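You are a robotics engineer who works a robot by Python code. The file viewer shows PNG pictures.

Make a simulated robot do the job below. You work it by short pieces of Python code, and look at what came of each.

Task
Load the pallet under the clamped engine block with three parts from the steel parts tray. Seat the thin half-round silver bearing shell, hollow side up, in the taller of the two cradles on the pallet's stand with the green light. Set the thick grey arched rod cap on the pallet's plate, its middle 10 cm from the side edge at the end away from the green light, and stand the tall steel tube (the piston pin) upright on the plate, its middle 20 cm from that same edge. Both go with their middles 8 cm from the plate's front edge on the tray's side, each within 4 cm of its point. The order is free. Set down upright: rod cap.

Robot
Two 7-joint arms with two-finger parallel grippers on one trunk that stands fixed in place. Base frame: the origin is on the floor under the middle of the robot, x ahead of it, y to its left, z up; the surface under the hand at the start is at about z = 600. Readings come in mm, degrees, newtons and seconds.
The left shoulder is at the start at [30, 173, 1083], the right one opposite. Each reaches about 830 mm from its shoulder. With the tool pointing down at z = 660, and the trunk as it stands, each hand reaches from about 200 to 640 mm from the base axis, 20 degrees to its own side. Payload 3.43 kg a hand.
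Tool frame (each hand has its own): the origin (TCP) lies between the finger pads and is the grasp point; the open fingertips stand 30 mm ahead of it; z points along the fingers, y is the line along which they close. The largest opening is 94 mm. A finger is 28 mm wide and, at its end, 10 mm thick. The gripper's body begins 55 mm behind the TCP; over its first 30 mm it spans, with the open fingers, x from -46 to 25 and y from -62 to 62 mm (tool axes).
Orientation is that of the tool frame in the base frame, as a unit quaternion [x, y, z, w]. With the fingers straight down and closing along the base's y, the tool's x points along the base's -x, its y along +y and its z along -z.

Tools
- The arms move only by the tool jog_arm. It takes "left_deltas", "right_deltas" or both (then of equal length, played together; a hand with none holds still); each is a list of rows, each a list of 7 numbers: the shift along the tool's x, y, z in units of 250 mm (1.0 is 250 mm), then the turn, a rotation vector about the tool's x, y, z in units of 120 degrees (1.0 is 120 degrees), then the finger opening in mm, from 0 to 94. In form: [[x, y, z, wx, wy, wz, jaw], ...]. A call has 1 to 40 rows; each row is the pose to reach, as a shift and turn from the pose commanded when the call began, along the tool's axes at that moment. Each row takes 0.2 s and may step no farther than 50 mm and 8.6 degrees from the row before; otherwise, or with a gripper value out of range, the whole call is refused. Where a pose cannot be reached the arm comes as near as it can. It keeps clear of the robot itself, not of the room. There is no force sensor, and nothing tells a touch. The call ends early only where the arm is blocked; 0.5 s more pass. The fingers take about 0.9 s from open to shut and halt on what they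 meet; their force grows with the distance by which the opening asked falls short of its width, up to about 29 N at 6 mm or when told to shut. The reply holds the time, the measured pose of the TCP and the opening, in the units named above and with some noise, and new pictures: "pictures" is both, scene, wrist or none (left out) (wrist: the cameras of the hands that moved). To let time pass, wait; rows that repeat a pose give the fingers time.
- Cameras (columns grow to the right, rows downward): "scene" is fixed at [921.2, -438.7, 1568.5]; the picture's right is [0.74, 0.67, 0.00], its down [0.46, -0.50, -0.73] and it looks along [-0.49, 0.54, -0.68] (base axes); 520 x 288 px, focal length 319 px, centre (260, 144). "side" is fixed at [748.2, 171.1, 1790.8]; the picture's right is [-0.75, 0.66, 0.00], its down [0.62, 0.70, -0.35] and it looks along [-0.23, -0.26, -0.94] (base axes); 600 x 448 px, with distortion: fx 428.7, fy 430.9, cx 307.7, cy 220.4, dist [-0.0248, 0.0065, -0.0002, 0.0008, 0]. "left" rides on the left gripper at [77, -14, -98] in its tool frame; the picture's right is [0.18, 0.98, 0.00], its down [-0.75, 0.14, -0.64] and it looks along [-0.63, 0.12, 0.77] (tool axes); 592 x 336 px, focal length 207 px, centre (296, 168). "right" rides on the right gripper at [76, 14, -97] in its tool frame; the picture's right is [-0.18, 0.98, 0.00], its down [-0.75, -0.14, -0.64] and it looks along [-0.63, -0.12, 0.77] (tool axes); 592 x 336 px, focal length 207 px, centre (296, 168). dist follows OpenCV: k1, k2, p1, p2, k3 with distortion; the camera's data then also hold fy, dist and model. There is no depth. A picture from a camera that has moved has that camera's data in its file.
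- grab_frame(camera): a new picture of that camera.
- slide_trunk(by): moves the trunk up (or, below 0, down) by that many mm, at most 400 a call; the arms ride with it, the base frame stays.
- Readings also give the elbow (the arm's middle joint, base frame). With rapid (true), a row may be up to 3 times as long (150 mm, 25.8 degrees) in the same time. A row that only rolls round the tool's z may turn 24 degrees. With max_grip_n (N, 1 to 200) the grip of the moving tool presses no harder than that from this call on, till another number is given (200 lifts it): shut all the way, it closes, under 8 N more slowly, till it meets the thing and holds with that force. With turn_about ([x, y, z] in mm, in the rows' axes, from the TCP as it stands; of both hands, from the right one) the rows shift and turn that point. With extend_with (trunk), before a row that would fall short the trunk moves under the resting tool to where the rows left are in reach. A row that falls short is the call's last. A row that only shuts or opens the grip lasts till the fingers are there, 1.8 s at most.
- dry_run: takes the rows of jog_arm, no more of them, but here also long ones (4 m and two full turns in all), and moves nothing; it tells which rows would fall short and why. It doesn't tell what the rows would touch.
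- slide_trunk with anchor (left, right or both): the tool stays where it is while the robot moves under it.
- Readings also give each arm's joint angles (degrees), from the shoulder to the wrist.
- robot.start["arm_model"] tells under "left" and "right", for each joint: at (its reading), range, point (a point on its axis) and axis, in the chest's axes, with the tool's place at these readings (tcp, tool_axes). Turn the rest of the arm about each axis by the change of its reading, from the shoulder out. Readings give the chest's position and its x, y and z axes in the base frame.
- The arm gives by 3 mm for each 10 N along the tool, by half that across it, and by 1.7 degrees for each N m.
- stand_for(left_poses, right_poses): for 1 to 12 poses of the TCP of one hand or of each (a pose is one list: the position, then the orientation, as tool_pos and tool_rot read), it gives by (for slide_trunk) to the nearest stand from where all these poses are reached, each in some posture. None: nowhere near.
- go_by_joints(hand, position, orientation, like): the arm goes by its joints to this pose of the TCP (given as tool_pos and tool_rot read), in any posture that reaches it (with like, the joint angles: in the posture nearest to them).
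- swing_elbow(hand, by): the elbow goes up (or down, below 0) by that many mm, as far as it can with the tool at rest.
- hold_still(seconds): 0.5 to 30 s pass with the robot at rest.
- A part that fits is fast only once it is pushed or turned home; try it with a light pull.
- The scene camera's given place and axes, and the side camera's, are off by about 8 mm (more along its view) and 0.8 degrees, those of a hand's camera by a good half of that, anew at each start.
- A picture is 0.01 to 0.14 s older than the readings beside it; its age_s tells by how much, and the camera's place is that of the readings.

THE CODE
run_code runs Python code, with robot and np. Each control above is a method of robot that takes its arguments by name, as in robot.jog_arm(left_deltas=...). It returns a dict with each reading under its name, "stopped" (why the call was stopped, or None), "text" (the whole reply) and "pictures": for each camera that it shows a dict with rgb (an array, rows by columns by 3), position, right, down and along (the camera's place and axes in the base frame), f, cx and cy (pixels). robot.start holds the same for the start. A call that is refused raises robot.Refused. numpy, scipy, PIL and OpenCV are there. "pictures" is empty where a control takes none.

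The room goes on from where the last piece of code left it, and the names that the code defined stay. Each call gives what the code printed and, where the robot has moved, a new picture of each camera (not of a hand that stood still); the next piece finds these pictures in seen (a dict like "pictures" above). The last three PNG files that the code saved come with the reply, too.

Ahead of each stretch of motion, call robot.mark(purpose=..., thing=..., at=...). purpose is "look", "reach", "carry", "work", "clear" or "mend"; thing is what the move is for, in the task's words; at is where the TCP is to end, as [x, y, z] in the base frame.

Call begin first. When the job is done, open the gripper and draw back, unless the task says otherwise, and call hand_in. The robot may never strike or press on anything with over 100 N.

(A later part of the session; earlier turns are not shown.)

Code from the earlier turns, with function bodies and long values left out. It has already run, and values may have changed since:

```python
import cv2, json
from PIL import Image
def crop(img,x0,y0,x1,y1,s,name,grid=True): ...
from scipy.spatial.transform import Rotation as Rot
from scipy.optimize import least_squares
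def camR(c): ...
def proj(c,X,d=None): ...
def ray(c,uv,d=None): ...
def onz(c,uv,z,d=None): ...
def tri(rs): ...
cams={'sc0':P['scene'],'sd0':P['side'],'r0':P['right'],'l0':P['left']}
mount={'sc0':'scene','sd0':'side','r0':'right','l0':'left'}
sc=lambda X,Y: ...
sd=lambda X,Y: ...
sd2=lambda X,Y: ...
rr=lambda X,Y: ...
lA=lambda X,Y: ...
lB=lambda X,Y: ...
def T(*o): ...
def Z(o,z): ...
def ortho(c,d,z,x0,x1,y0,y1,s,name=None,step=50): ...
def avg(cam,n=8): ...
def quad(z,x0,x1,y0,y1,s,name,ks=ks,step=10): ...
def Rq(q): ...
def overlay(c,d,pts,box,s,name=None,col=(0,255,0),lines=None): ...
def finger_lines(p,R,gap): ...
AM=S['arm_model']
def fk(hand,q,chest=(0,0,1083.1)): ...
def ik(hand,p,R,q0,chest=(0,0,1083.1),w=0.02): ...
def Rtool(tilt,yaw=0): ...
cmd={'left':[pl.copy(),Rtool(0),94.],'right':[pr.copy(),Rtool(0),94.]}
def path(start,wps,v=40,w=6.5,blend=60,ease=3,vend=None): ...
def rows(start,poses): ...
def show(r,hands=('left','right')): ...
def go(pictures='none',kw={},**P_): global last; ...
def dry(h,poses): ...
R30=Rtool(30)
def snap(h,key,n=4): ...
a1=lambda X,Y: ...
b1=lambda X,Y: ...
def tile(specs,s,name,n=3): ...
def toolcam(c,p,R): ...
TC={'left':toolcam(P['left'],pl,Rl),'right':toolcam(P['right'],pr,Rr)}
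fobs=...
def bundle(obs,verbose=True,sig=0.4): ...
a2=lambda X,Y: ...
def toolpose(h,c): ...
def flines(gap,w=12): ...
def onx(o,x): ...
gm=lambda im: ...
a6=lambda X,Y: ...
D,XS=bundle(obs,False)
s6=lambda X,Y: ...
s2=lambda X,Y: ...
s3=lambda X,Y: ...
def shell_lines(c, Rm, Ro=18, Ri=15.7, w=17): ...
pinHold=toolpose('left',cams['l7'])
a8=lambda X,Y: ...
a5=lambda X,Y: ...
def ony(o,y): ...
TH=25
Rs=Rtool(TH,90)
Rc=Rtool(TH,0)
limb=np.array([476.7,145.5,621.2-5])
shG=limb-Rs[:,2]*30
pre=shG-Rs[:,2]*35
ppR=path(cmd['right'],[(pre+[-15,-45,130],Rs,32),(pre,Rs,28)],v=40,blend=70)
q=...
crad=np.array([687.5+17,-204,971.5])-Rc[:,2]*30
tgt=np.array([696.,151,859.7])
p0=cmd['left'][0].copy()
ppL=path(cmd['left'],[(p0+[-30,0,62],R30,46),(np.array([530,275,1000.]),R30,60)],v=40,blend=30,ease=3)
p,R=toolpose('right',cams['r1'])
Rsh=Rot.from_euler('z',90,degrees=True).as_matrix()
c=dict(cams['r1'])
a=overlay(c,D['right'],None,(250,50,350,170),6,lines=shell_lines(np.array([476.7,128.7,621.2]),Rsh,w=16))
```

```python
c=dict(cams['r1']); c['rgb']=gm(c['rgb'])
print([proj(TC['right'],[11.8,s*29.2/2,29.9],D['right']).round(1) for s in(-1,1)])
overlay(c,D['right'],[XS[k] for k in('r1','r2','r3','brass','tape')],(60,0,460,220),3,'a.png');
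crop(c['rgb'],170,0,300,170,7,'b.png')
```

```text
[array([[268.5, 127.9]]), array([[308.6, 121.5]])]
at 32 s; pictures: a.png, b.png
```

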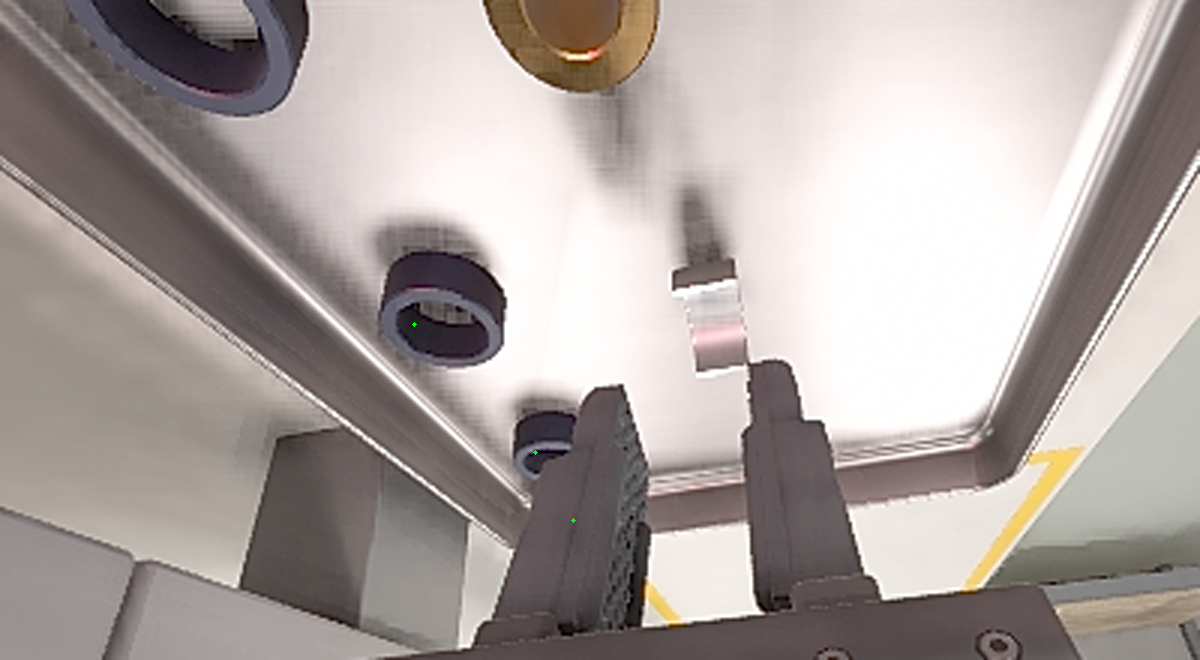

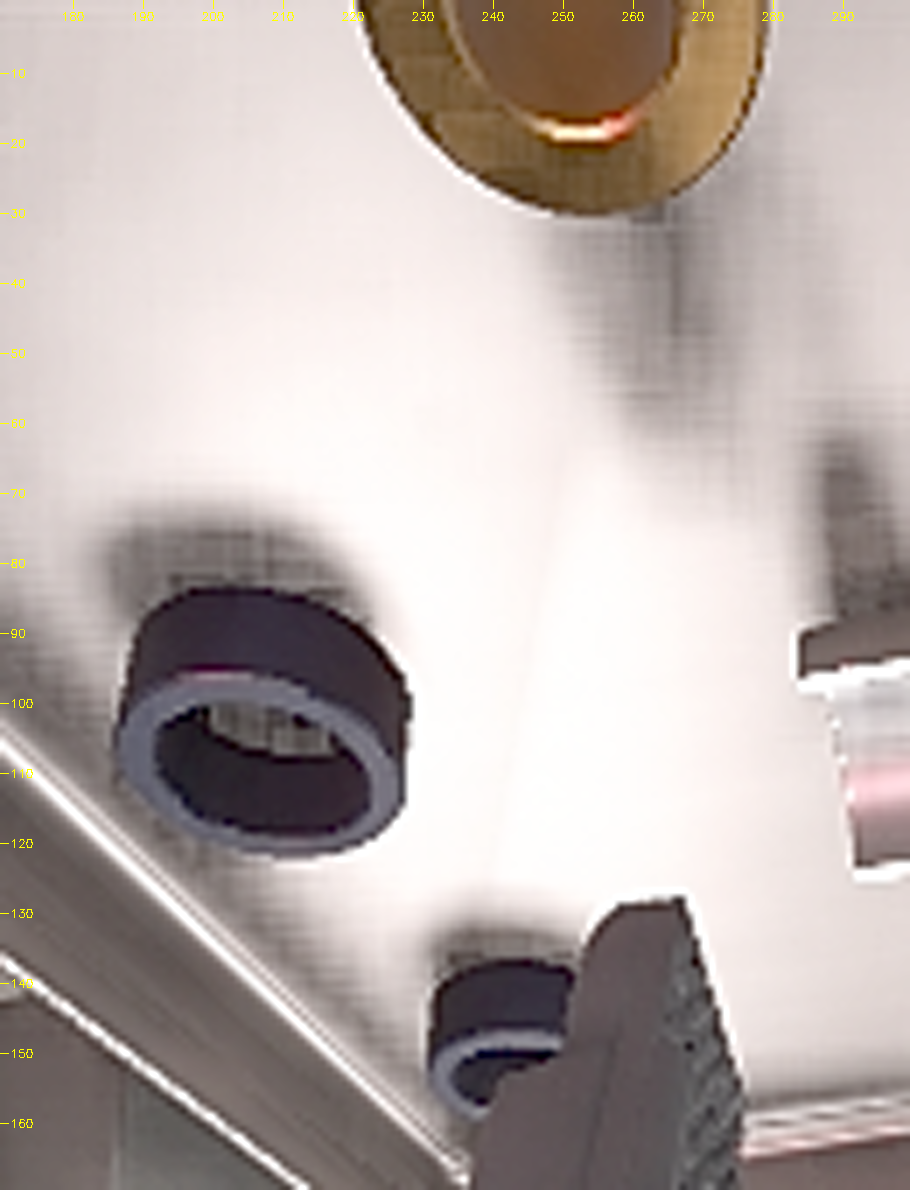

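```python
from scipy.ndimage import map_coordinates, gaussian_filter1d
def gray(c): return (255*(c['rgb'].astype(float).mean(2)/255.)**0.8)
def edge_pts(c,d,curve,pol,rad=3.,thr=3,g=None):
    """curve Nx3; search along the image normal (left of travel); pol +1: brighter along the normal, 0: any"""
    g=gray(c) if g is None else g; u=proj(c,curve,d); t=np.gradient(u,axis=0); t/=np.linalg.norm(t,axis=1)[:,None]; n=np.c_[t[:,1],-t[:,0]]
    s=np.arange(-rad,rad+.01,.1); out=[]
    for i in range(len(u)):
        q=u[i]+np.outer(s,n[i])-.5
        if q.min()<1 or q[:,0].max()>g.shape[1]-2 or q[:,1].max()>g.shape[0]-2: continue
        v=np.mean([map_coordinates(g,[q[:,1]+k*t[i,1],q[:,0]+k*t[i,0]],order=1) for k in(-.7,0,.7)],0)
        gr=gaussian_filter1d(v,5,order=1,mode='nearest')*10; gr=np.abs(gr) if pol==0 else gr*pol
        j=gr.argmax()
        if gr[j]>thr and 2<j<len(s)-3: out.append(q[j]+.5)
    return np.array(out).reshape(-1,2)
def circ(c,r,n=40,a0=0,a1=360):
    a=np.radians(np.linspace(a0,a1,n)); return np.c_[c[0]+r*np.cos(a),c[1]+r*np.sin(a),np.full(n,c[2])]
def shiftD(k,dw,rw=(0,0,0)):
    R=camR(cams[k]); return D[mount[k]]+np.r_[R.T@np.array(dw,float),R.T@np.array(rw,float)]
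ims=[]
RC={'r1':[549.7,40.4,615.4],'r2':[548,114.6,615.4],'r3':[546.9,189.9,615.4]}
for k,dw in(('l1',[0,0,0]),('l3',[0,0,0]),('l6',[0,0,0]),('l7',[0,0,0]),('r1',[6.5,0,0])):
    c=dict(cams[k]); c['rgb']=gm(c['rgb'])
    L=[circ(v,r_) for v in RC.values() for r_ in(11,14.5)]+[circ(XS['brass'],12.5)]+shell_lines(np.array([476.7,128.7,621.2]),Rsh,w=16)
    box={'l1':(330,100,530,200),'l3':(330,90,530,190),'l6':(70,0,330,130),'l7':(20,0,340,160),'r1':(70,0,390,160)}[k]
    ims.append(cv2.resize(overlay(c,shiftD(k,dw),None,box,4,lines=L),(800,400),interpolation=cv2.INTER_AREA))
ims.append(ims[0]*0)
Image.fromarray(np.vstack([np.hstack(ims[i:i+2]) for i in(0,2,4)])).save('a.png')
crop(gm(cams['l7']['rgb']),170,5,275,85,11,'b.png')
crop(cams['r1']['rgb'],265,78,325,135,16,'c.png')
```

```text
at 32 s; pictures: a.png, b.png, c.png
```

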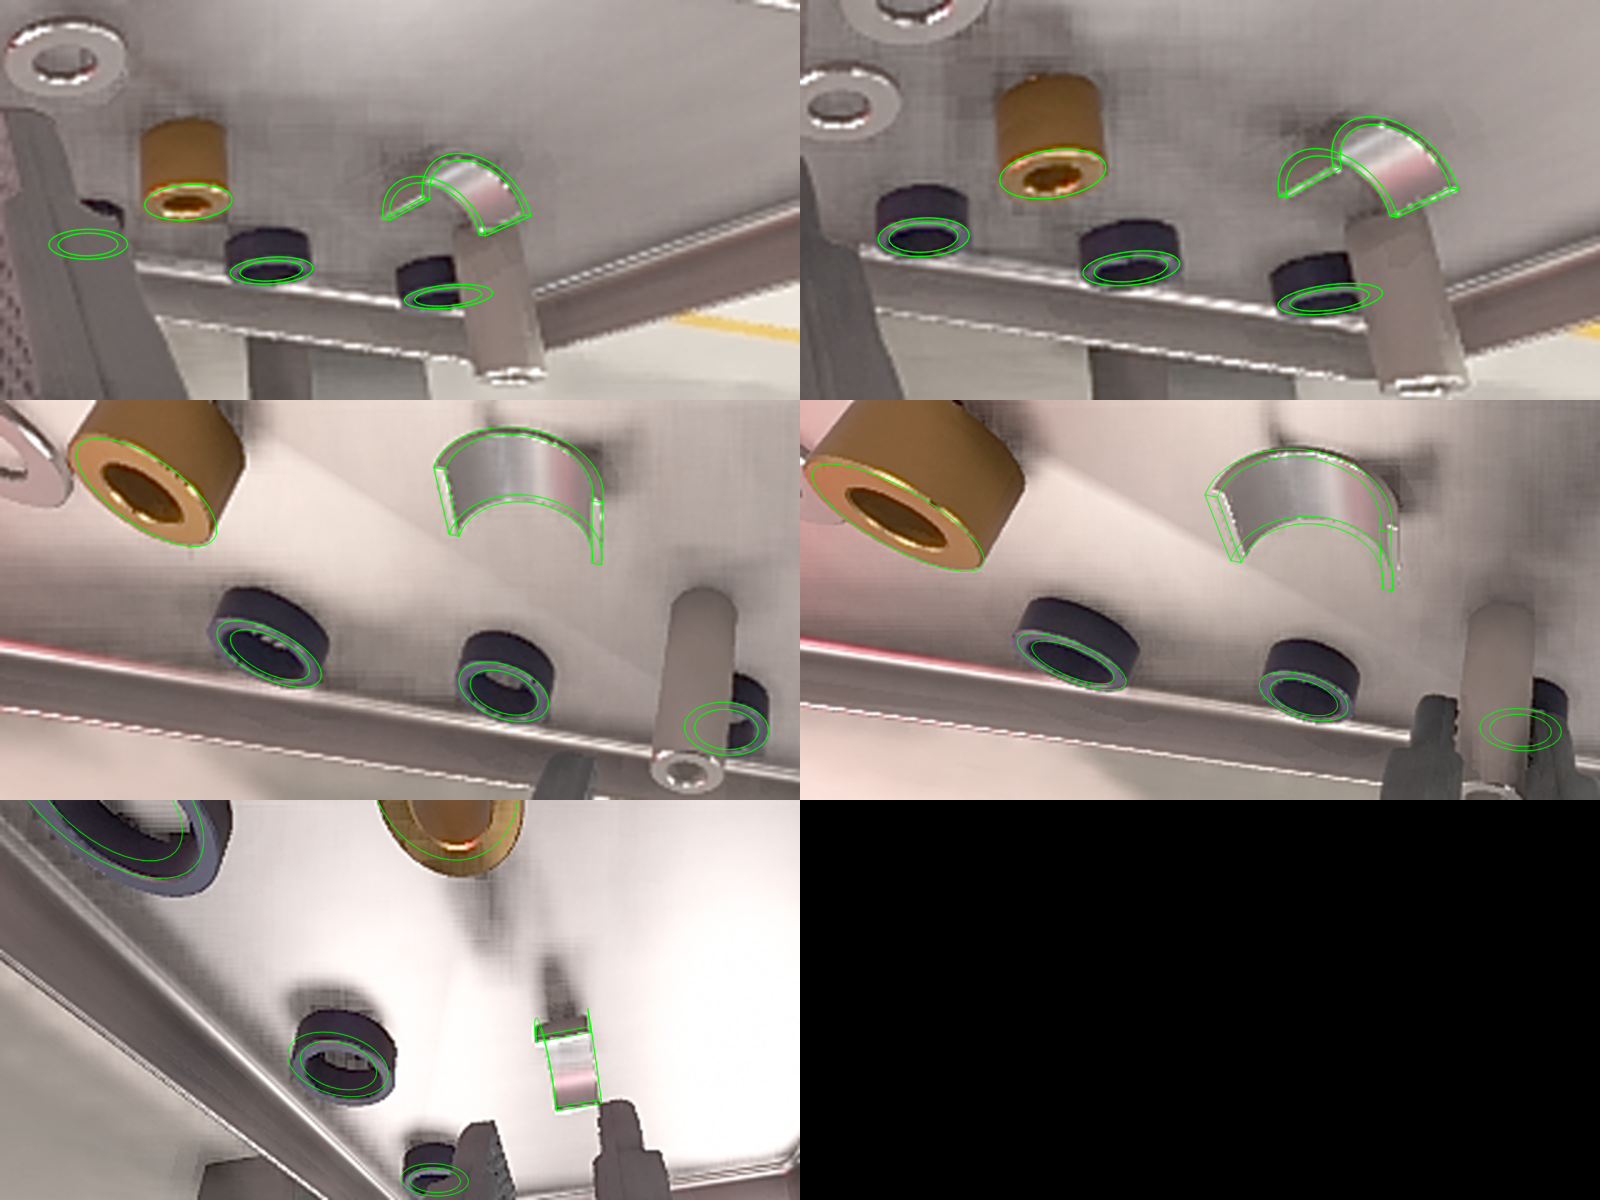

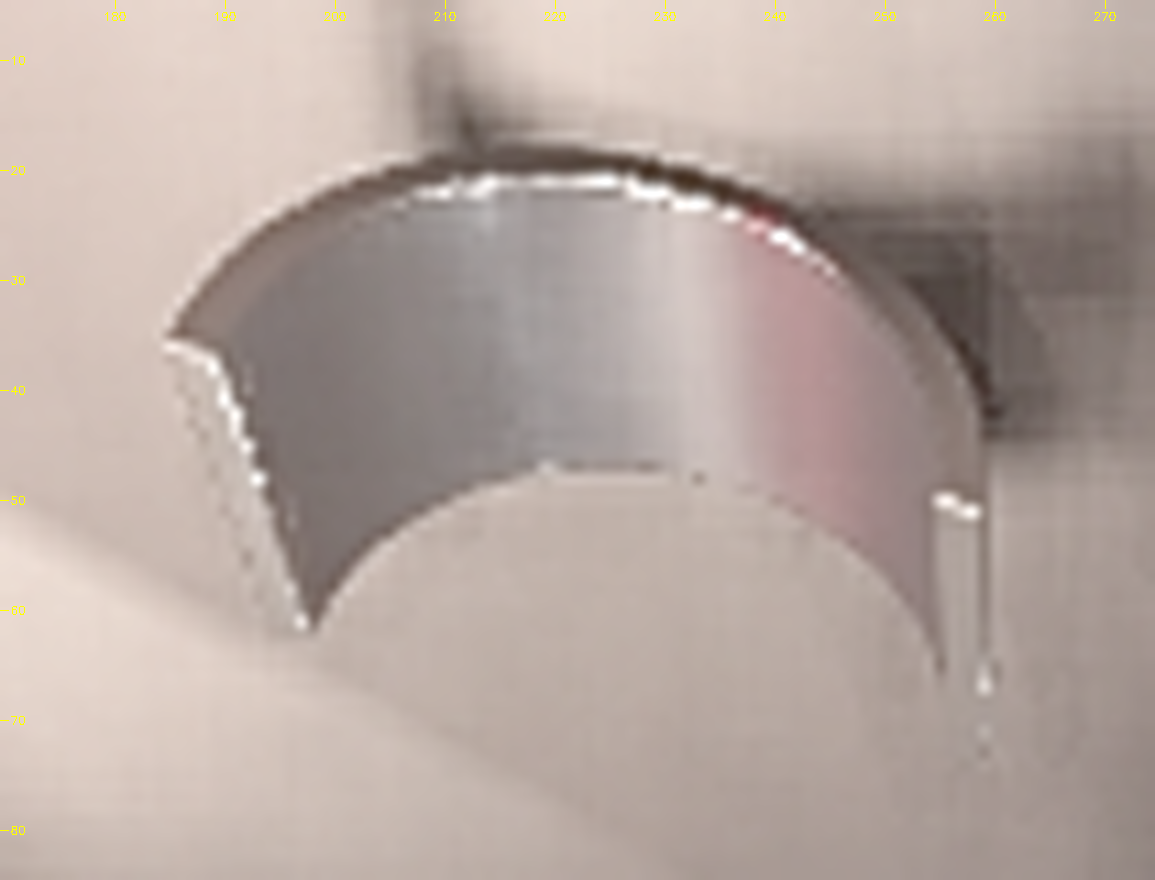

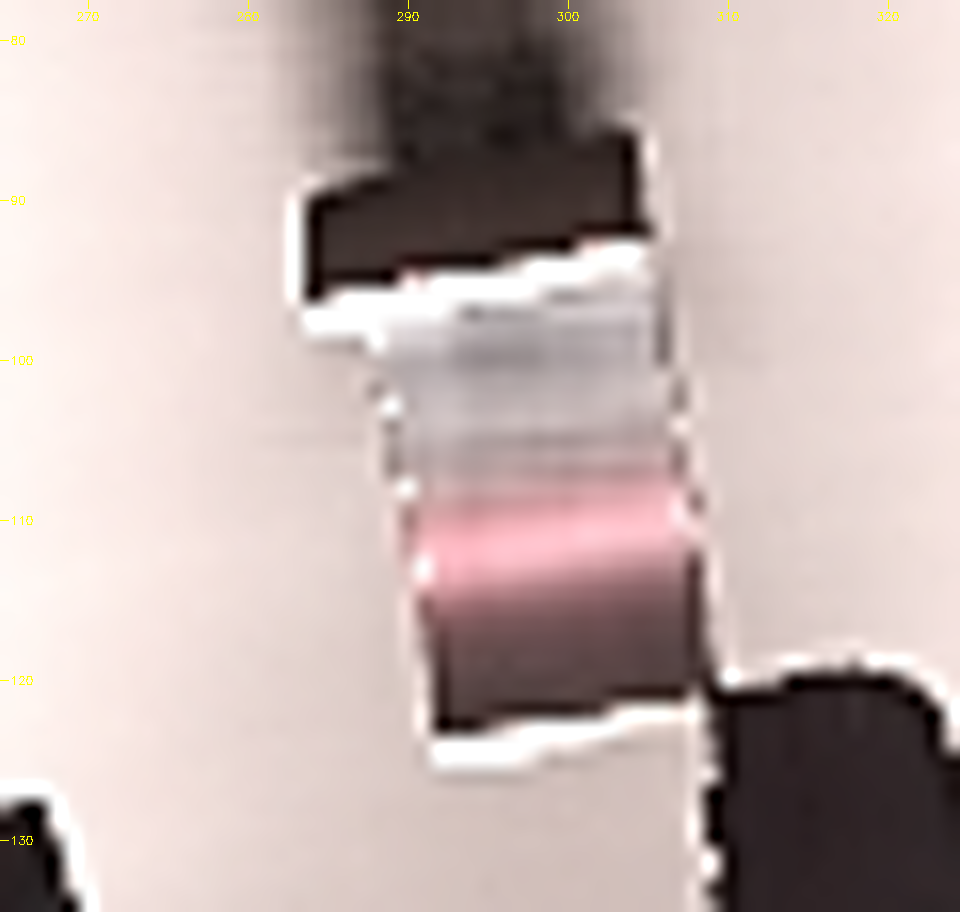

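```python
def cdist(U,pts):
    a=U[:-1];b=U[1:];d=b-a;L2=(d**2).sum(1)
    t=np.clip(((pts[:,None]-a)*d).sum(2)/L2,0,1); q=a+t[...,None]*d; e=pts[:,None]-q; i=(e**2).sum(2).argmin(1)
    n=np.c_[d[i,1],-d[i,0]]/np.sqrt(L2[i])[:,None]; return (e[np.arange(len(pts)),i]*n).sum(1)
ks_=['l1','l2','l3','l6','l7','r1']
s7=lambda X,Y:(170+X/11,5+Y/11); q1=lambda X,Y:(265+X/16,78+Y/16)
# (picture, limb -1 near(A)/+1 far(B), side +1 = -x face / -1 = +x face, outer?, pixel)
shc=[('l7',-1,1,1,s7(163,340)),('l7',-1,1,0,s7(222,360)),('l7',1,1,0,s7(933,492)),('l7',1,1,1,s7(988,508)),('l7',-1,-1,0,s7(313,635)),
('l6',-1,1,1,s6(193,258)[1]),('l6',1,1,1,s6(850,392)[1]),('l6',1,1,0,s6(806,385)[1]),('l6',-1,-1,0,s6(281,522)[1]),
('l2',-1,1,1,s2(335,325)[1]),('l2',1,1,1,s2(745,378)[1]),('l2',-1,-1,1,s2(143,372)[1]),('l3',-1,1,1,s3(335,325)[1]),('l3',1,1,1,s3(712,390)[1]),('l3',-1,-1,1,s3(178,410)[1]),
('r1',-1,-1,1,q1(304,302)),('r1',-1,1,1,q1(652,237)),('r1',1,-1,0,q1(431,737)),('r1',1,1,0,q1(706,692))]
x0=np.r_[549,39.5,548,114.6,546,189.3,615.4,14.7,11, 486.8,45.5,625.6,13, 476.7,128.7,621.2,0,0,18,15.7,16, np.zeros(36)]
x0[21+30:21+33]=[6.3,2,1.5]; x0[21+24:21+27]=[0,-1,0]
def model(x):
    Rm=Rot.from_euler('z',90+x[16],degrees=True).as_matrix()@Rot.from_euler('y',x[17],degrees=True).as_matrix(); C={}
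    for i in range(3):
        C['ro%d'%i]=circ([x[2*i],x[2*i+1],x[6]],x[7],60); C['ri%d'%i]=circ([x[2*i],x[2*i+1],x[6]],x[8],60)
    C['br']=circ(x[9:12],x[12],60)
    a=np.linspace(.15,np.pi-.15,40)
    C['sno']=np.c_[x[18]*np.cos(a),0*a+x[20]/2,-x[18]*np.sin(a)]@Rm.T+x[13:16]
    C['sfi']=np.c_[x[19]*np.cos(a),0*a-x[20]/2,-x[19]*np.sin(a)]@Rm.T+x[13:16]
    Ds={k:shiftD(k,x[21+6*i:24+6*i],np.radians(x[24+6*i:27+6*i])) for i,k in enumerate(ks_)}
    return Rm,C,Ds
use={'l1':['ro1','ri1','br'],'l2':['ro0','ro1','br'],'l3':['ro0','ri0','ro1','ri1','br'],'l6':['ro0','ri0','ro1','ri1','br','sno','sfi'],'l7':['ro0','ri0','ro1','ri1','br','sno','sfi'],'r1':['ro0','ri0','ro1','ri1','br']}
x=x0.copy()
for it,rad in enumerate((4,3,2,1.6,1.6)):
    Rm,C,Ds=model(x); E={(k,n):edge_pts(cams[k],Ds[k],C[n],0,rad) for k in ks_ for n in use[k]}
    def res(x):
        Rm,C,Ds=model(x); r=[cdist(proj(cams[k],C[n],Ds[k]),e)/.8 for (k,n),e in E.items() if len(e)]
        for k,l,s,o,uv in shc: r.append((proj(cams[k],Rm@[l*(x[18] if o else x[19]),s*x[20]/2,0]+x[13:16],Ds[k])[0]-uv)/.35)
        for i,k in enumerate(ks_): r.append(x[21+6*i:27+6*i]/(np.array([6,6,6,.5,.5,.5]) if k=='r1' else np.array([1,1,1,.25,.25,.25])))
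        r.append((x[:21]-x0[:21])/5)
        return np.concatenate(r)
    o=least_squares(res,x,loss='cauchy',f_scale=1.0); x=o.x
print(x[:21].round(2)); print(x[21:].reshape(-1,6).round(2))
cov=np.linalg.inv(o.jac.T@o.jac); J=np.zeros((3,len(x))); J[:,13:16]=np.eye(3); J[:,51:54]=-np.eye(3); print('rel sd',np.sqrt(np.diag(J@cov@J.T)))
Rm,C,Ds=model(x); xfit=x.copy()
ims=[]
for k,box in(('l7',(20,0,340,160)),('r1',(70,0,390,160))):
    c=dict(cams[k]); c['rgb']=gm(c['rgb']); ims.append(overlay(c,Ds[k],None,box,4,lines=list(C.values())+shell_lines(x[13:16],Rm,x[18],x[19],x[20])))
Image.fromarray(np.vstack(ims)).save('a.png')
```

```text
[ 5.4798e+02  3.9940e+01  5.4711e+02  1.1486e+02  5.4600e+02  1.8930e+02
  6.1595e+02  1.5400e+01  1.1280e+01  4.8555e+02  4.5110e+01  6.2555e+02
  1.3000e+01  4.7645e+02  1.2894e+02  6.2005e+02 -2.7000e-01  8.1000e-01
  1.8030e+01  1.5730e+01  1.5360e+01]
[[-0.29  0.25 -0.21 -0.16  0.02  0.13]
 [-0.18 -0.24 -2.95  0.06 -0.56  0.12]
 [ 0.25  0.04 -0.39  0.01  0.34  0.  ]
 [-0.12  0.4   0.93  0.06  0.4   0.04]
 [ 1.05 -1.2   0.4   0.11  0.42 -0.06]
 [-1.83  7.31  0.85 -2.39 -2.44 -1.08]]
rel sd [1.01027345 0.7145663  1.16857271]
at 32 s; pictures: a.png
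```

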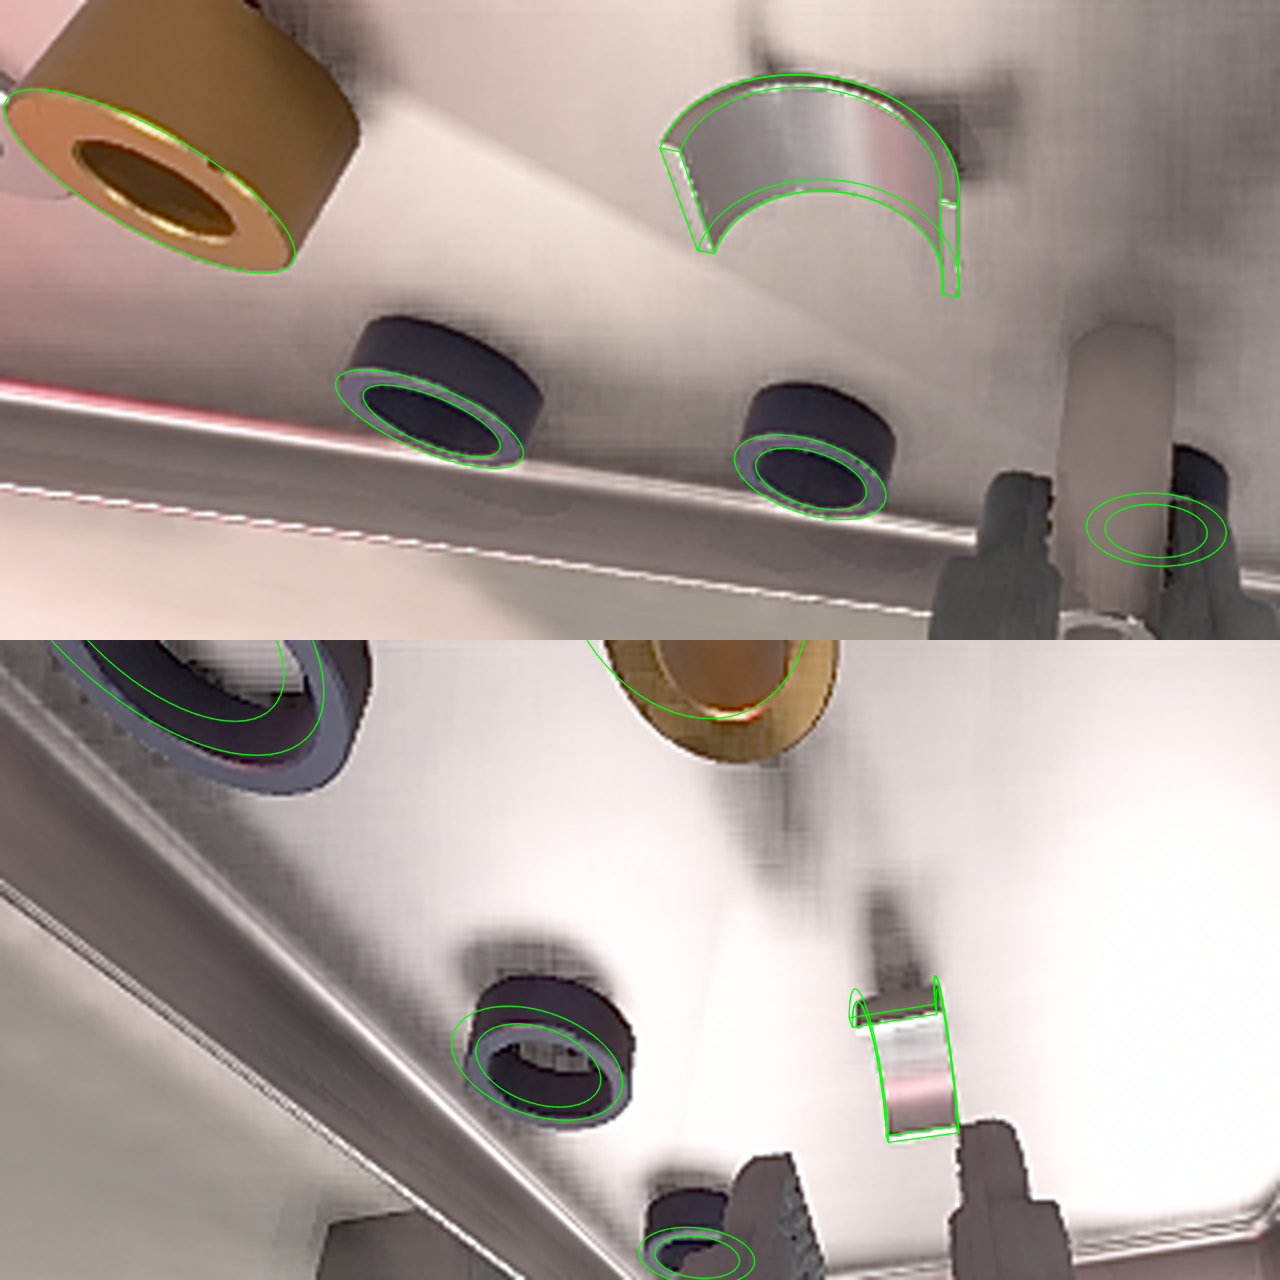

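```python
man={'br':np.array([(352,0),(400,110),(480,186),(585,215),(680,190),(750,110),(772,10)])/7+[170,0],
'ro1':np.array([(116,745),(230,672),(370,722),(405,775),(300,856),(170,822)])/7+[170,0],
'ro0':np.array([(70,0),(130,65),(240,116),(290,85)])/3+[60,0]}
def r0_(y):
    x=xfit.copy(); x[51:]=y; Rm,C,Ds=model(x)
    r=[cdist(proj(cams['r1'],C[n],Ds['r1']),e) for n,e in man.items()]
    for k,l,s,o,uv in shc:
        if k=='r1': r.append((proj(cams[k],Rm@[l*(x[18] if o else x[19]),s*x[20]/2,0]+x[13:16],Ds[k])[0]-uv)*2)
    return np.r_[np.concatenate(r),y[3:]]
y=least_squares(r0_,[6,-3,2,0,0,0]).x; print(y.round(2)); x=xfit.copy(); x[51:]=y
for it,rad in enumerate((2,1.6,1.6)):
    Rm,C,Ds=model(x); E={(k,n):edge_pts(cams[k],Ds[k],C[n],0,rad) for k in ks_ for n in use[k]}
    o=least_squares(res,x,loss='cauchy',f_scale=1.0); x=o.x
np.set_printoptions(suppress=True,linewidth=160)
print(x[:21].round(2)); print(x[21:].reshape(-1,6).round(2))
cov=np.linalg.inv(o.jac.T@o.jac); print('rel sd',np.sqrt(np.diag(J@cov@J.T)))
Rm,C,Ds=model(x); xfit=x.copy()
c=dict(cams['r1']); c['rgb']=gm(c['rgb']); overlay(c,Ds['r1'],None,(70,0,350,170),4,'a.png',lines=list(C.values())+shell_lines(x[13:16],Rm,x[18],x[19],x[20]))
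def campose(c,d):
    R=camR(c); return np.array(c['position'])+R@d[:3], R@Rot.from_rotvec(d[3:]).as_matrix()
def to_tool(h,c,d,X,Rw=np.eye(3)):
    pc,Rc_=campose(c,d); pt,Rt=campose(TC[h],D[h]); M=Rt@Rc_.T
    return (np.atleast_2d(X)-pc)@M.T+pt, M@Rw
Xt,Rt_=to_tool('right',cams['r1'],Ds['r1'],[x[13:16],x[13:16]+Rm@[16.9,0,0]],Rm); print('shell centre, far limb top in tool',Xt.round(2)); print(Rt_.round(3))
p,R=toolpose('right',cams['r1']); print('in right-reading frame',(Xt@R.T+p).round(2))
```

```text
[ 5.05 -3.34  0.02 -0.   -0.22  0.  ]
[547.98  39.94 547.11 114.86 546.   189.3  615.95  15.4   11.28 485.55  45.11 625.55  13.   476.45 128.94 620.05  -0.27   0.81  18.03  15.73  15.36]
[[-0.29  0.25 -0.21 -0.16  0.02  0.13]
 [-0.18 -0.24 -2.95  0.06 -0.56  0.12]
 [ 0.25  0.04 -0.39  0.01  0.34  0.  ]
 [-0.12  0.4   0.93  0.06  0.4   0.04]
 [ 1.05 -1.2   0.4   0.11  0.42 -0.06]
 [ 5.05 -3.34  0.02 -0.   -0.22  0.  ]]
rel sd [0.43480708 0.25964309 0.70436918]
shell centre, far limb top in tool [[ 9.02  6.88 55.51]
 [-6.21  6.85 62.83]]
[[-0.901 -0.003 -0.433]
 [-0.002  1.    -0.004]
 [ 0.433 -0.003 -0.901]]
in right-reading frame [[470.96 132.29 620.  ]
 [471.04 149.19 619.76]]
at 32 s; pictures: a.png
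```

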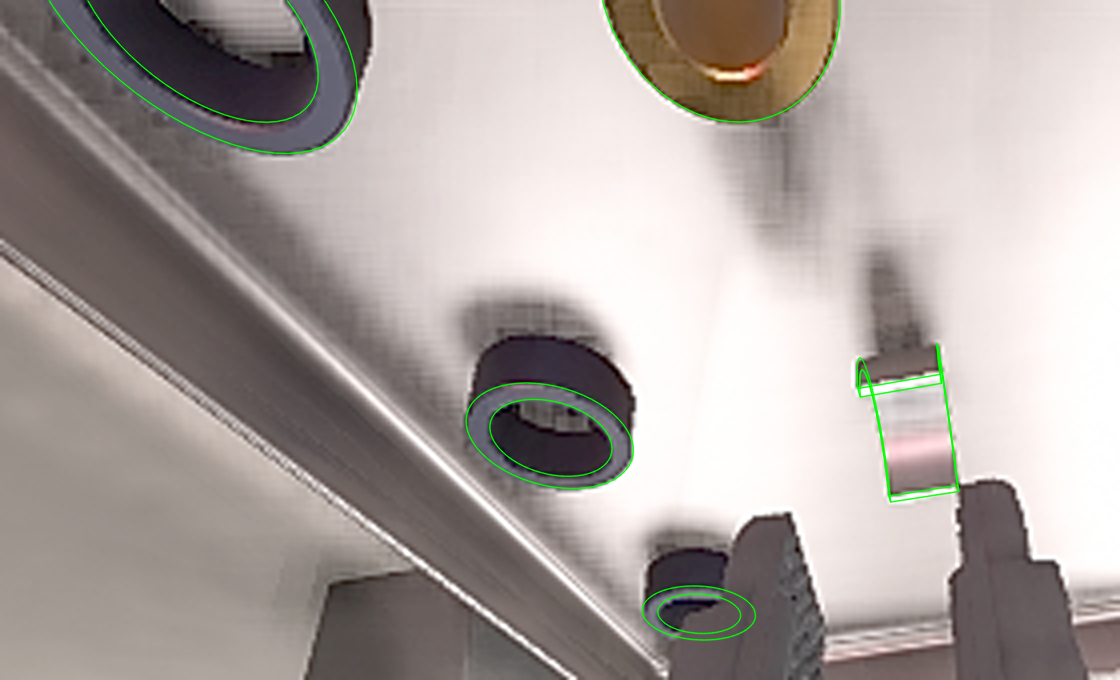

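```python
fobs+= [('right',-29.2/2,(267.8,128.0)),('right',29.2/2,(309.1,121.1)),('left',-13.0,(277.9,118.6)),('left',-9.7,(283.0,119.3))]
Dold={h:D[h].copy() for h in('left','right')}; U=np.array([1,1,1,.001,.001,.001])
def fres(y):
    d={'left':Dold['left']+y[:6]*U,'right':Dold['right']+y[6:12]*U}
    r=[(proj(TC[h],[y[12],g+np.sign(g)*y[14],y[13]],d[h])[0]-uv)/.3 for h,g,uv in fobs]
    return np.r_[np.concatenate(r),y[:12]/np.tile([2,2,3,3,3,3],2),(y[12]-12)/1.5,(y[13]-30)/.3,y[14]/1]
o=least_squares(fres,np.r_[np.zeros(12),12,30,0]); print(o.x.round(2),o.fun[:20].round(1))
D['right']=Dold['right']+o.x[6:12]*U; tipc=o.x[12:15]
x=xfit.copy(); x[15]+=.7; x[51:54]+=.2
for it,rad in enumerate((2,1.6,1.6)):
    Rm,C,Ds=model(x); E={(k,n):edge_pts(cams[k],Ds[k],C[n],0,rad) for k in ks_ for n in use[k]}
    o=least_squares(lambda y:res(x+y),np.zeros(len(x))+.01,loss='soft_l1',f_scale=.7,jac='3-point'); x=x+o.x; print(o.cost,o.nfev)
print(x[:21].round(2)); print(x[21:].reshape(-1,6).round(2))
Rm,C,Ds=model(x); xfit=x.copy()
Xt,Rt_=to_tool('right',cams['r1'],Ds['r1'],[x[13:16],x[13:16]+Rm@[16.9,0,0]],Rm); print('shell centre, far limb top in tool',Xt.round(2)); print(Rt_.round(3))
p,R=toolpose('right',cams['r1']); shR=Xt@R.T+p; print('in right-reading frame',shR.round(2),'cmd',cmd['right'][0],'is',p)
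```

```text
[ 0.01  0.46 -2.09  0.02  0.38 -1.3   0.15  0.47 -2.14  0.03 -0.7   1.96 11.74 30.05  0.67] [ 0.   0.1  0.1  0.4 -0.9  0.4 -0.1 -1.2 -0.5 -0.7 -0.1  0.1  0.3 -0.   0.2  0.6  0.8 -0.  -0.   0.4]
357.9657777015658 18
223.99579879579736 17
209.64746807920426 29
[548.53  39.95 547.55 114.9  546.01 189.31 616.32  15.41  11.35 485.78  45.31 625.94  13.01 476.82 128.93 620.25  -0.25   0.61  18.01  15.75  15.58]
[[-0.33  0.5   0.   -0.12 -0.03  0.06]
 [-0.38 -0.06 -2.18 -0.03 -0.55  0.04]
 [ 0.38 -0.02 -0.09 -0.08  0.24  0.04]
 [-0.32  0.25  0.67  0.1   0.15  0.07]
 [ 0.95 -1.31  0.29  0.12  0.18 -0.01]
 [ 6.48 -1.51 -0.52 -0.14  0.15  0.06]]
shell centre, far limb top in tool [[ 9.97  7.05 53.82]
 [-5.31  7.   61.05]]
[[-0.904 -0.001 -0.428]
 [-0.003  1.     0.003]
 [ 0.428  0.004 -0.904]]
in right-reading frame [[470.79 130.72 621.13]
 [470.88 147.62 620.99]] cmd [476.7        118.02981299 675.11000616] is [477.80360933 117.10596484 674.15530321]
at 32 s; pictures: none, as the robot has not moved
```

```python
shG=np.array([469.9,135.4,643.2])
robot.mark(purpose='reach',thing='bearing shell',at=[470.9,134.7,642.4])
r=go(right=path(cmd['right'],[(shG-Rs[:,2]*16,Rs,28),(shG,Rs,28)],v=14,ease=2,blend=8))
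snap('right','r2',4); p,R=toolpose('right',cams['r2']); print(p,np.degrees(Rot.from_matrix(R@Rs.T).as_rotvec()))
d2=shiftD('r2',xfit[51:54],np.radians(xfit[54:57]))
c=dict(cams['r2']); c['rgb']=gm(c['rgb']); overlay(c,d2,None,(70,0,350,200),4,'a.png',lines=list(C.values())+shell_lines(x[13:16],Rm,x[18],x[19],x[20]))
crop(cams['r2']['rgb'],255,100,325,160,15,'b.png')
print(to_tool('right',cams['r2'],d2,[x[13:16],x[13:16]+Rm@[16.9,0,0]],Rm)[0])
```

```text
t 33.2 stopped None chest [-0.5, 0.4, 1083.2]
right [470.4 137.  642.3] err [ 0.5  1.6 -0.9] [-0.01  0.05 -0.24] gap 29.2 q [-4.3, 94.2, 17.6, 67.3, -36.2, 21.9, -52.7] elbow [346.7, -121.8, 1040.8]
[469.64067937 134.77853158 642.9070763 ] [-0.04896648  0.02505272 -0.19046944]
[[12.95433505 -1.07009337 18.01322317]
 [-2.30936866 -1.10626904 25.26774179]]
at 33 s; pictures: scene, right, side, a.png, b.png
```

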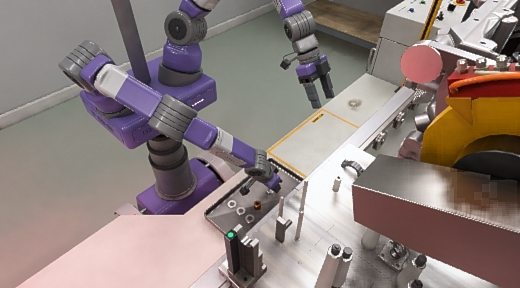

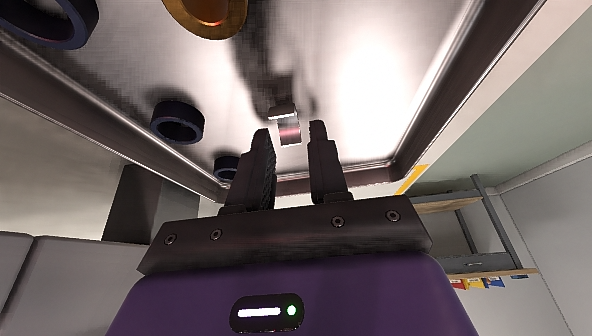

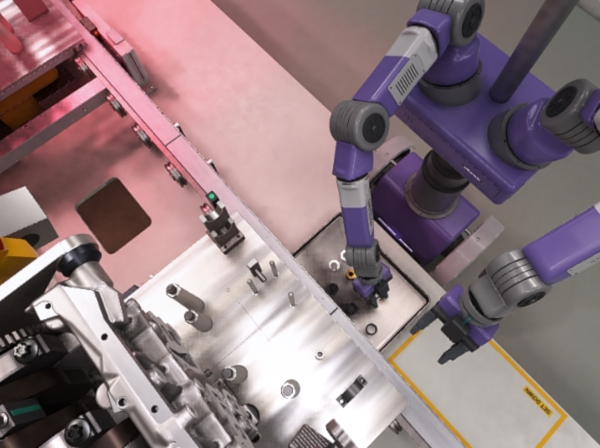

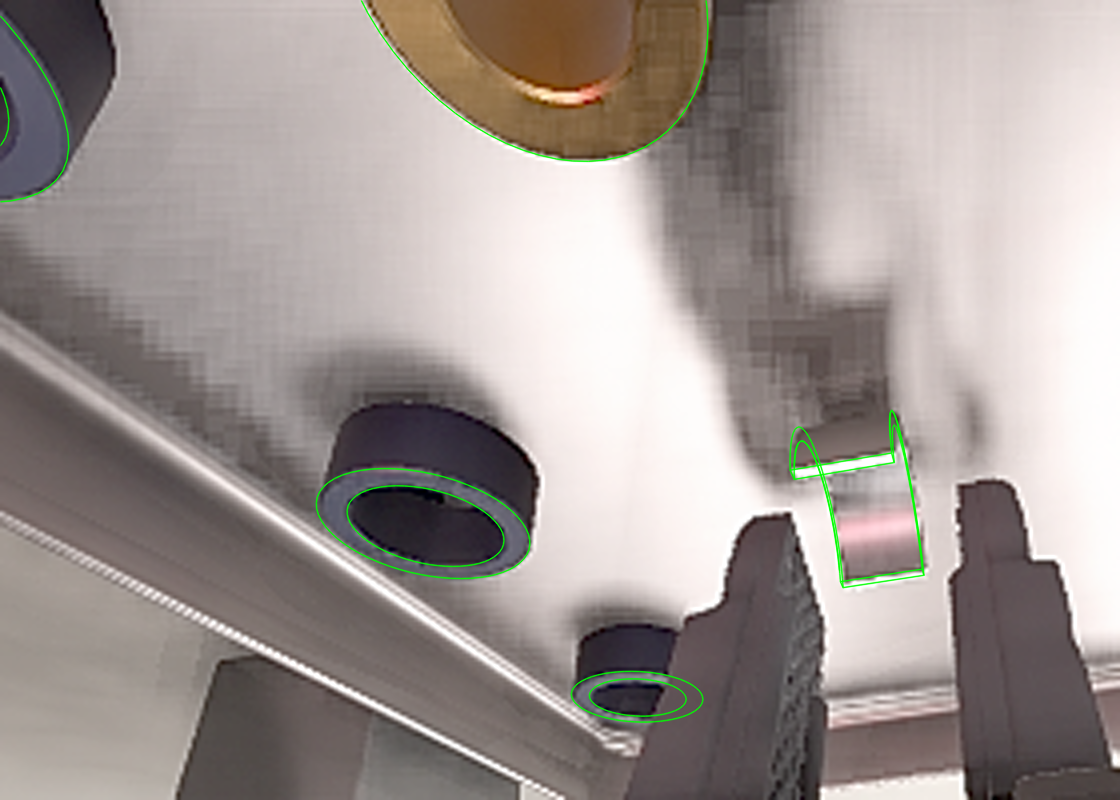

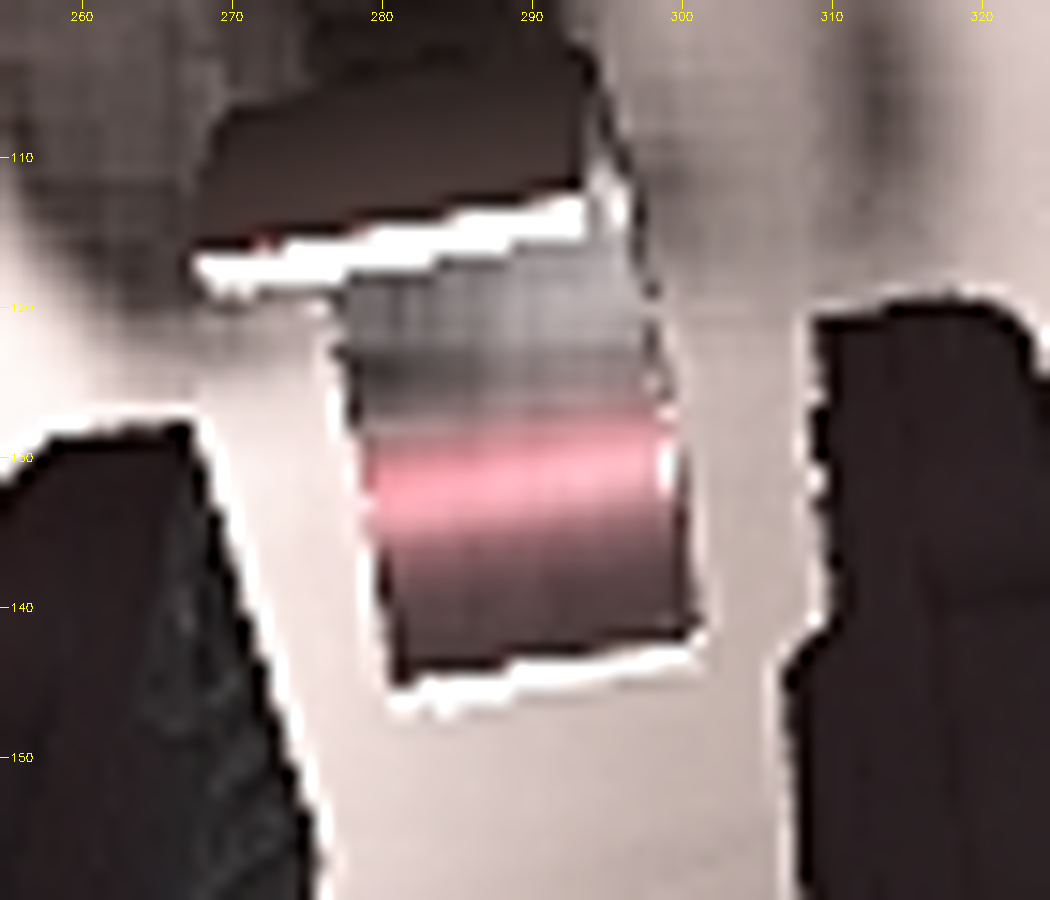

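```python
shG2=shG+[1.1,0.1,-0.3]
r=go(right=[(shG2,Rs,22),(shG2,Rs,0)],kw=dict(max_grip_n=15))
snap('right','r3',4); p,R=toolpose('right',cams['r3']); print(p,np.degrees(Rot.from_matrix(R@Rs.T).as_rotvec()))
d3=shiftD('r3',xfit[51:54],np.radians(xfit[54:57]))
c=dict(cams['r3']); c['rgb']=gm(c['rgb']); a=overlay(c,d3,None,(255,100,325,160),9,lines=shell_lines(x[13:16],Rm,x[18],x[19],x[20]))
b=overlay(c,d3,None,(255,100,325,160),9); Image.fromarray(np.hstack([a,b])).save('a.png')
Xt,Rt_=to_tool('right',cams['r3'],d3,[x[13:16],x[13:16]+Rm@[16.9,0,0]],Rm); print(Xt)
```

```text
t 34.5 stopped None chest [-0.5, 0.4, 1083.2]
right [471.9 135.9 643.4] err [0.9 0.4 0.5] [-0.01  0.02 -0.08] gap 15.4 q [-4.1, 94.3, 17.8, 66.8, -36.2, 22.3, -53.0] elbow [346.2, -123.0, 1037.6]
[471.83313008 134.74496558 643.23926455] [-0.08347232  0.03191254 -0.19005788]
[[13.05927259  1.11864754 18.34108373]
 [-2.20880031  1.08233756 25.58640162]]
at 35 s; pictures: scene, right, side, a.png
```

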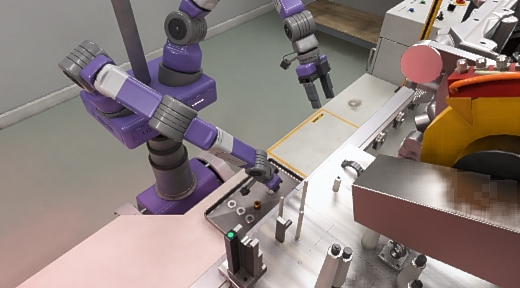

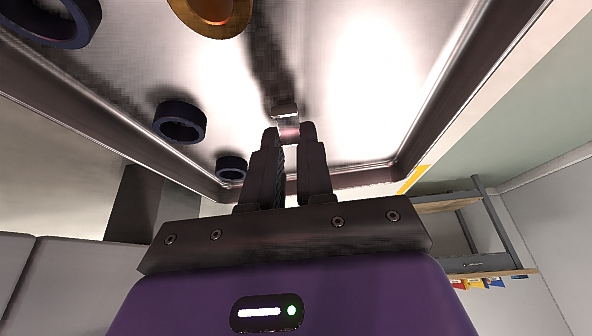

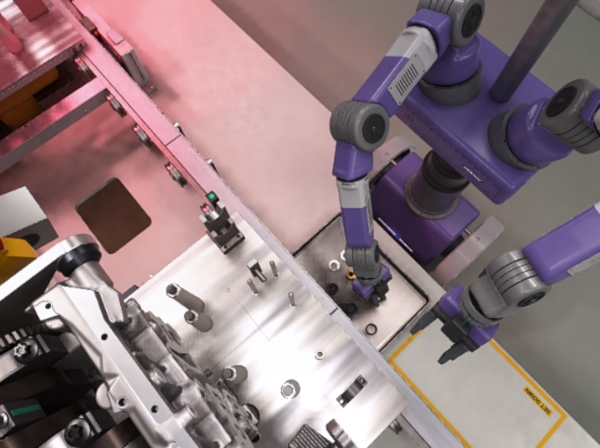

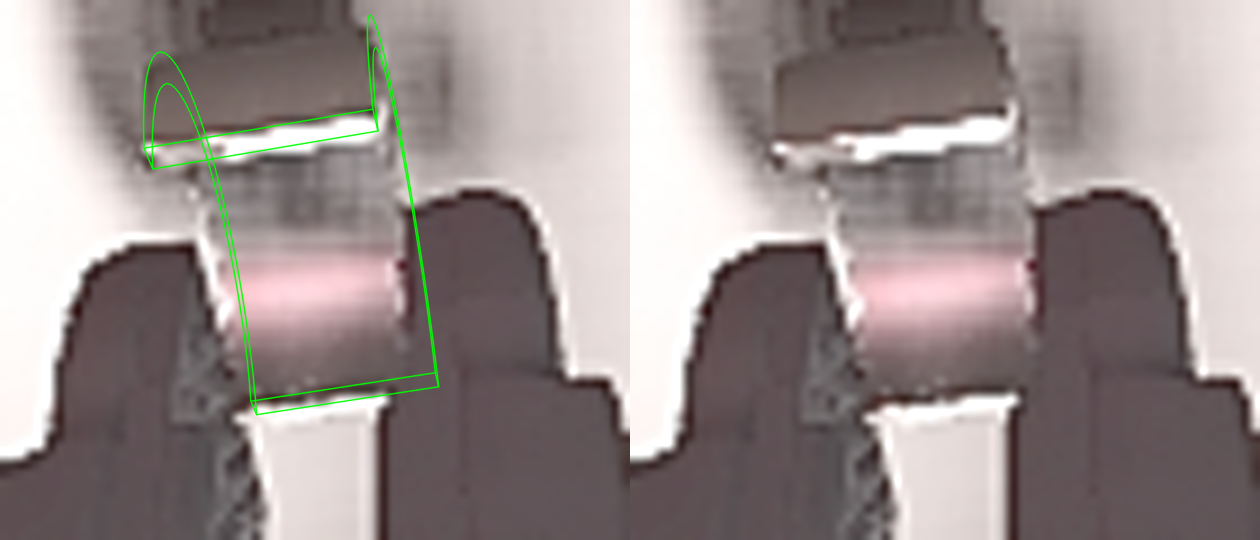

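```python
robot.mark(purpose='carry',thing='bearing shell',at=[690.,-204,998])
r=go(right=path(cmd['right'],[(shG2+[0,-4,45],Rs,0)],v=20,ease=2))
snap('right','r4',4)
Image.fromarray(np.hstack([cv2.resize(gm(cams[k]['rgb'][95:160,255:320]),None,fx=10,fy=10,interpolation=cv2.INTER_CUBIC) for k in('r3','r4')])).save('a.png')
look=np.array([674.,-176,1072])
ppC=path(cmd['right'],[(np.array([478,95,810.]),Rtool(TH,75),0),(np.array([560,-90,1050.]),Rtool(TH,20),0),(look,Rc,0)],v=38,blend=60)
for p,R,j in ppC: print(p.round(),end=' ')
dry('right',ppC)
```

```text
t 35.8 stopped None chest [-0.5, 0.4, 1083.2]
right [472.3 132.5 687.4] err [ 1.3  1.  -0.5] [-0.01  0.05 -0.24] gap 15.4 q [-5.2, 86.6, 17.4, 74.7, -35.4, 22.0, -50.3] elbow [353.5, -131.2, 1083.5]
[471. 129. 696.] [473. 123. 716.] [474. 113. 748.] [477. 101. 783.] [483.  86. 815.] [490.  68. 845.] [499.  47. 873.] [509.  25. 901.] [518.   4. 928.] [528. -17. 956.] [537. -39. 984.] [ 547.  -60. 1011.] [ 561.  -82. 1034.] [ 581. -103. 1050.] [ 607. -125. 1059.] [ 636. -148. 1065.] [ 657. -163. 1069.] [ 670. -173. 1071.] [ 674. -176. 1072.] every row is in reach
at 36 s; pictures: scene, right, side, a.png
```

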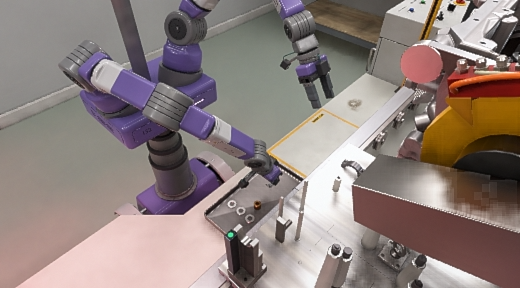

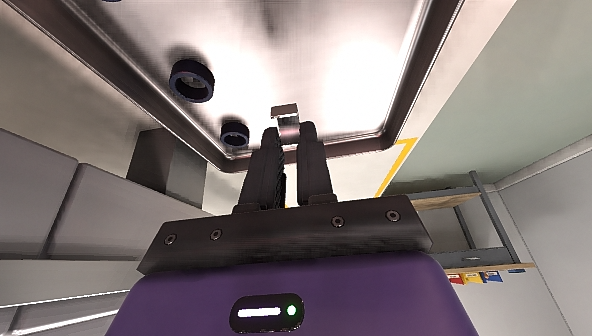

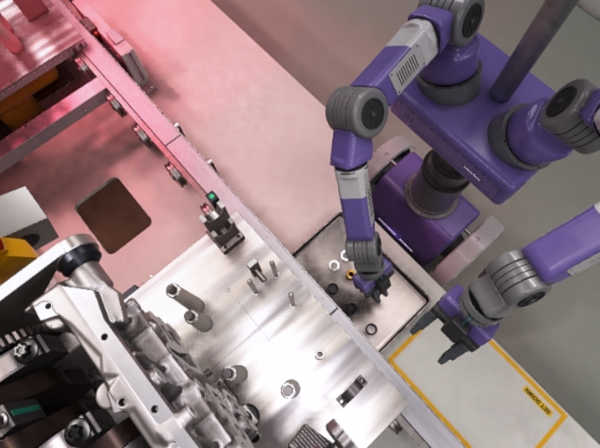

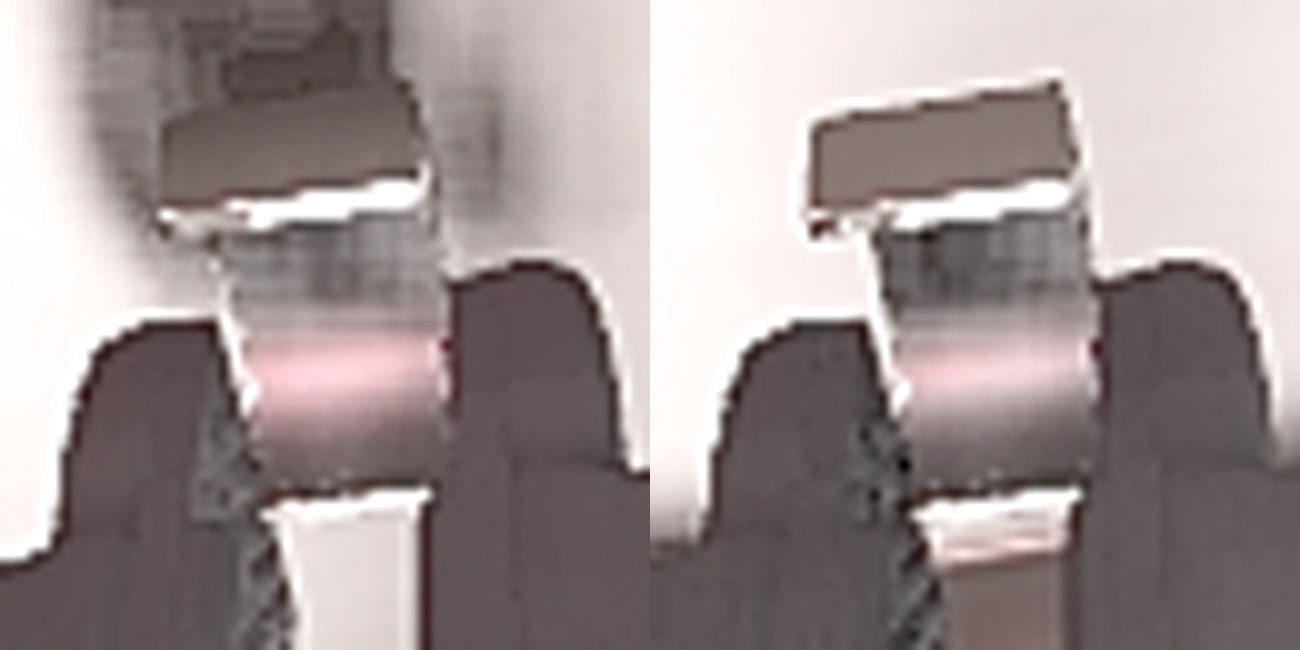

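```python
r=go(right=ppC)
snap('right','r5',5); p,R=toolpose('right',cams['r5']); print(p,np.degrees(Rot.from_matrix(R@Rc.T).as_rotvec()))
crop(gm(cams['r5']['rgb']),170,0,350,170,6,'a.png')
Image.fromarray(np.hstack([cv2.resize(gm(cams[k]['rgb'][95:160,255:320]),None,fx=10,fy=10,interpolation=cv2.INTER_CUBIC) for k in('r4','r5')])).save('b.png')
```

```text
t 40.0 stopped None chest [-0.4, 0.5, 1083.2]
right [ 676.3 -176.6 1070.6] err [ 2.3 -0.6 -1.4] [0.11 0.04 0.02] gap 15.4 q [-11.4, 48.8, -12.6, 53.0, -13.1, 55.3, 5.8] elbow [294.3, -195.2, 1272.6]
[ 676.06834307 -175.2307871  1070.60591414] [0.10870371 0.039115   0.13728782]
at 40 s; pictures: scene, right, side, a.png, b.png
```

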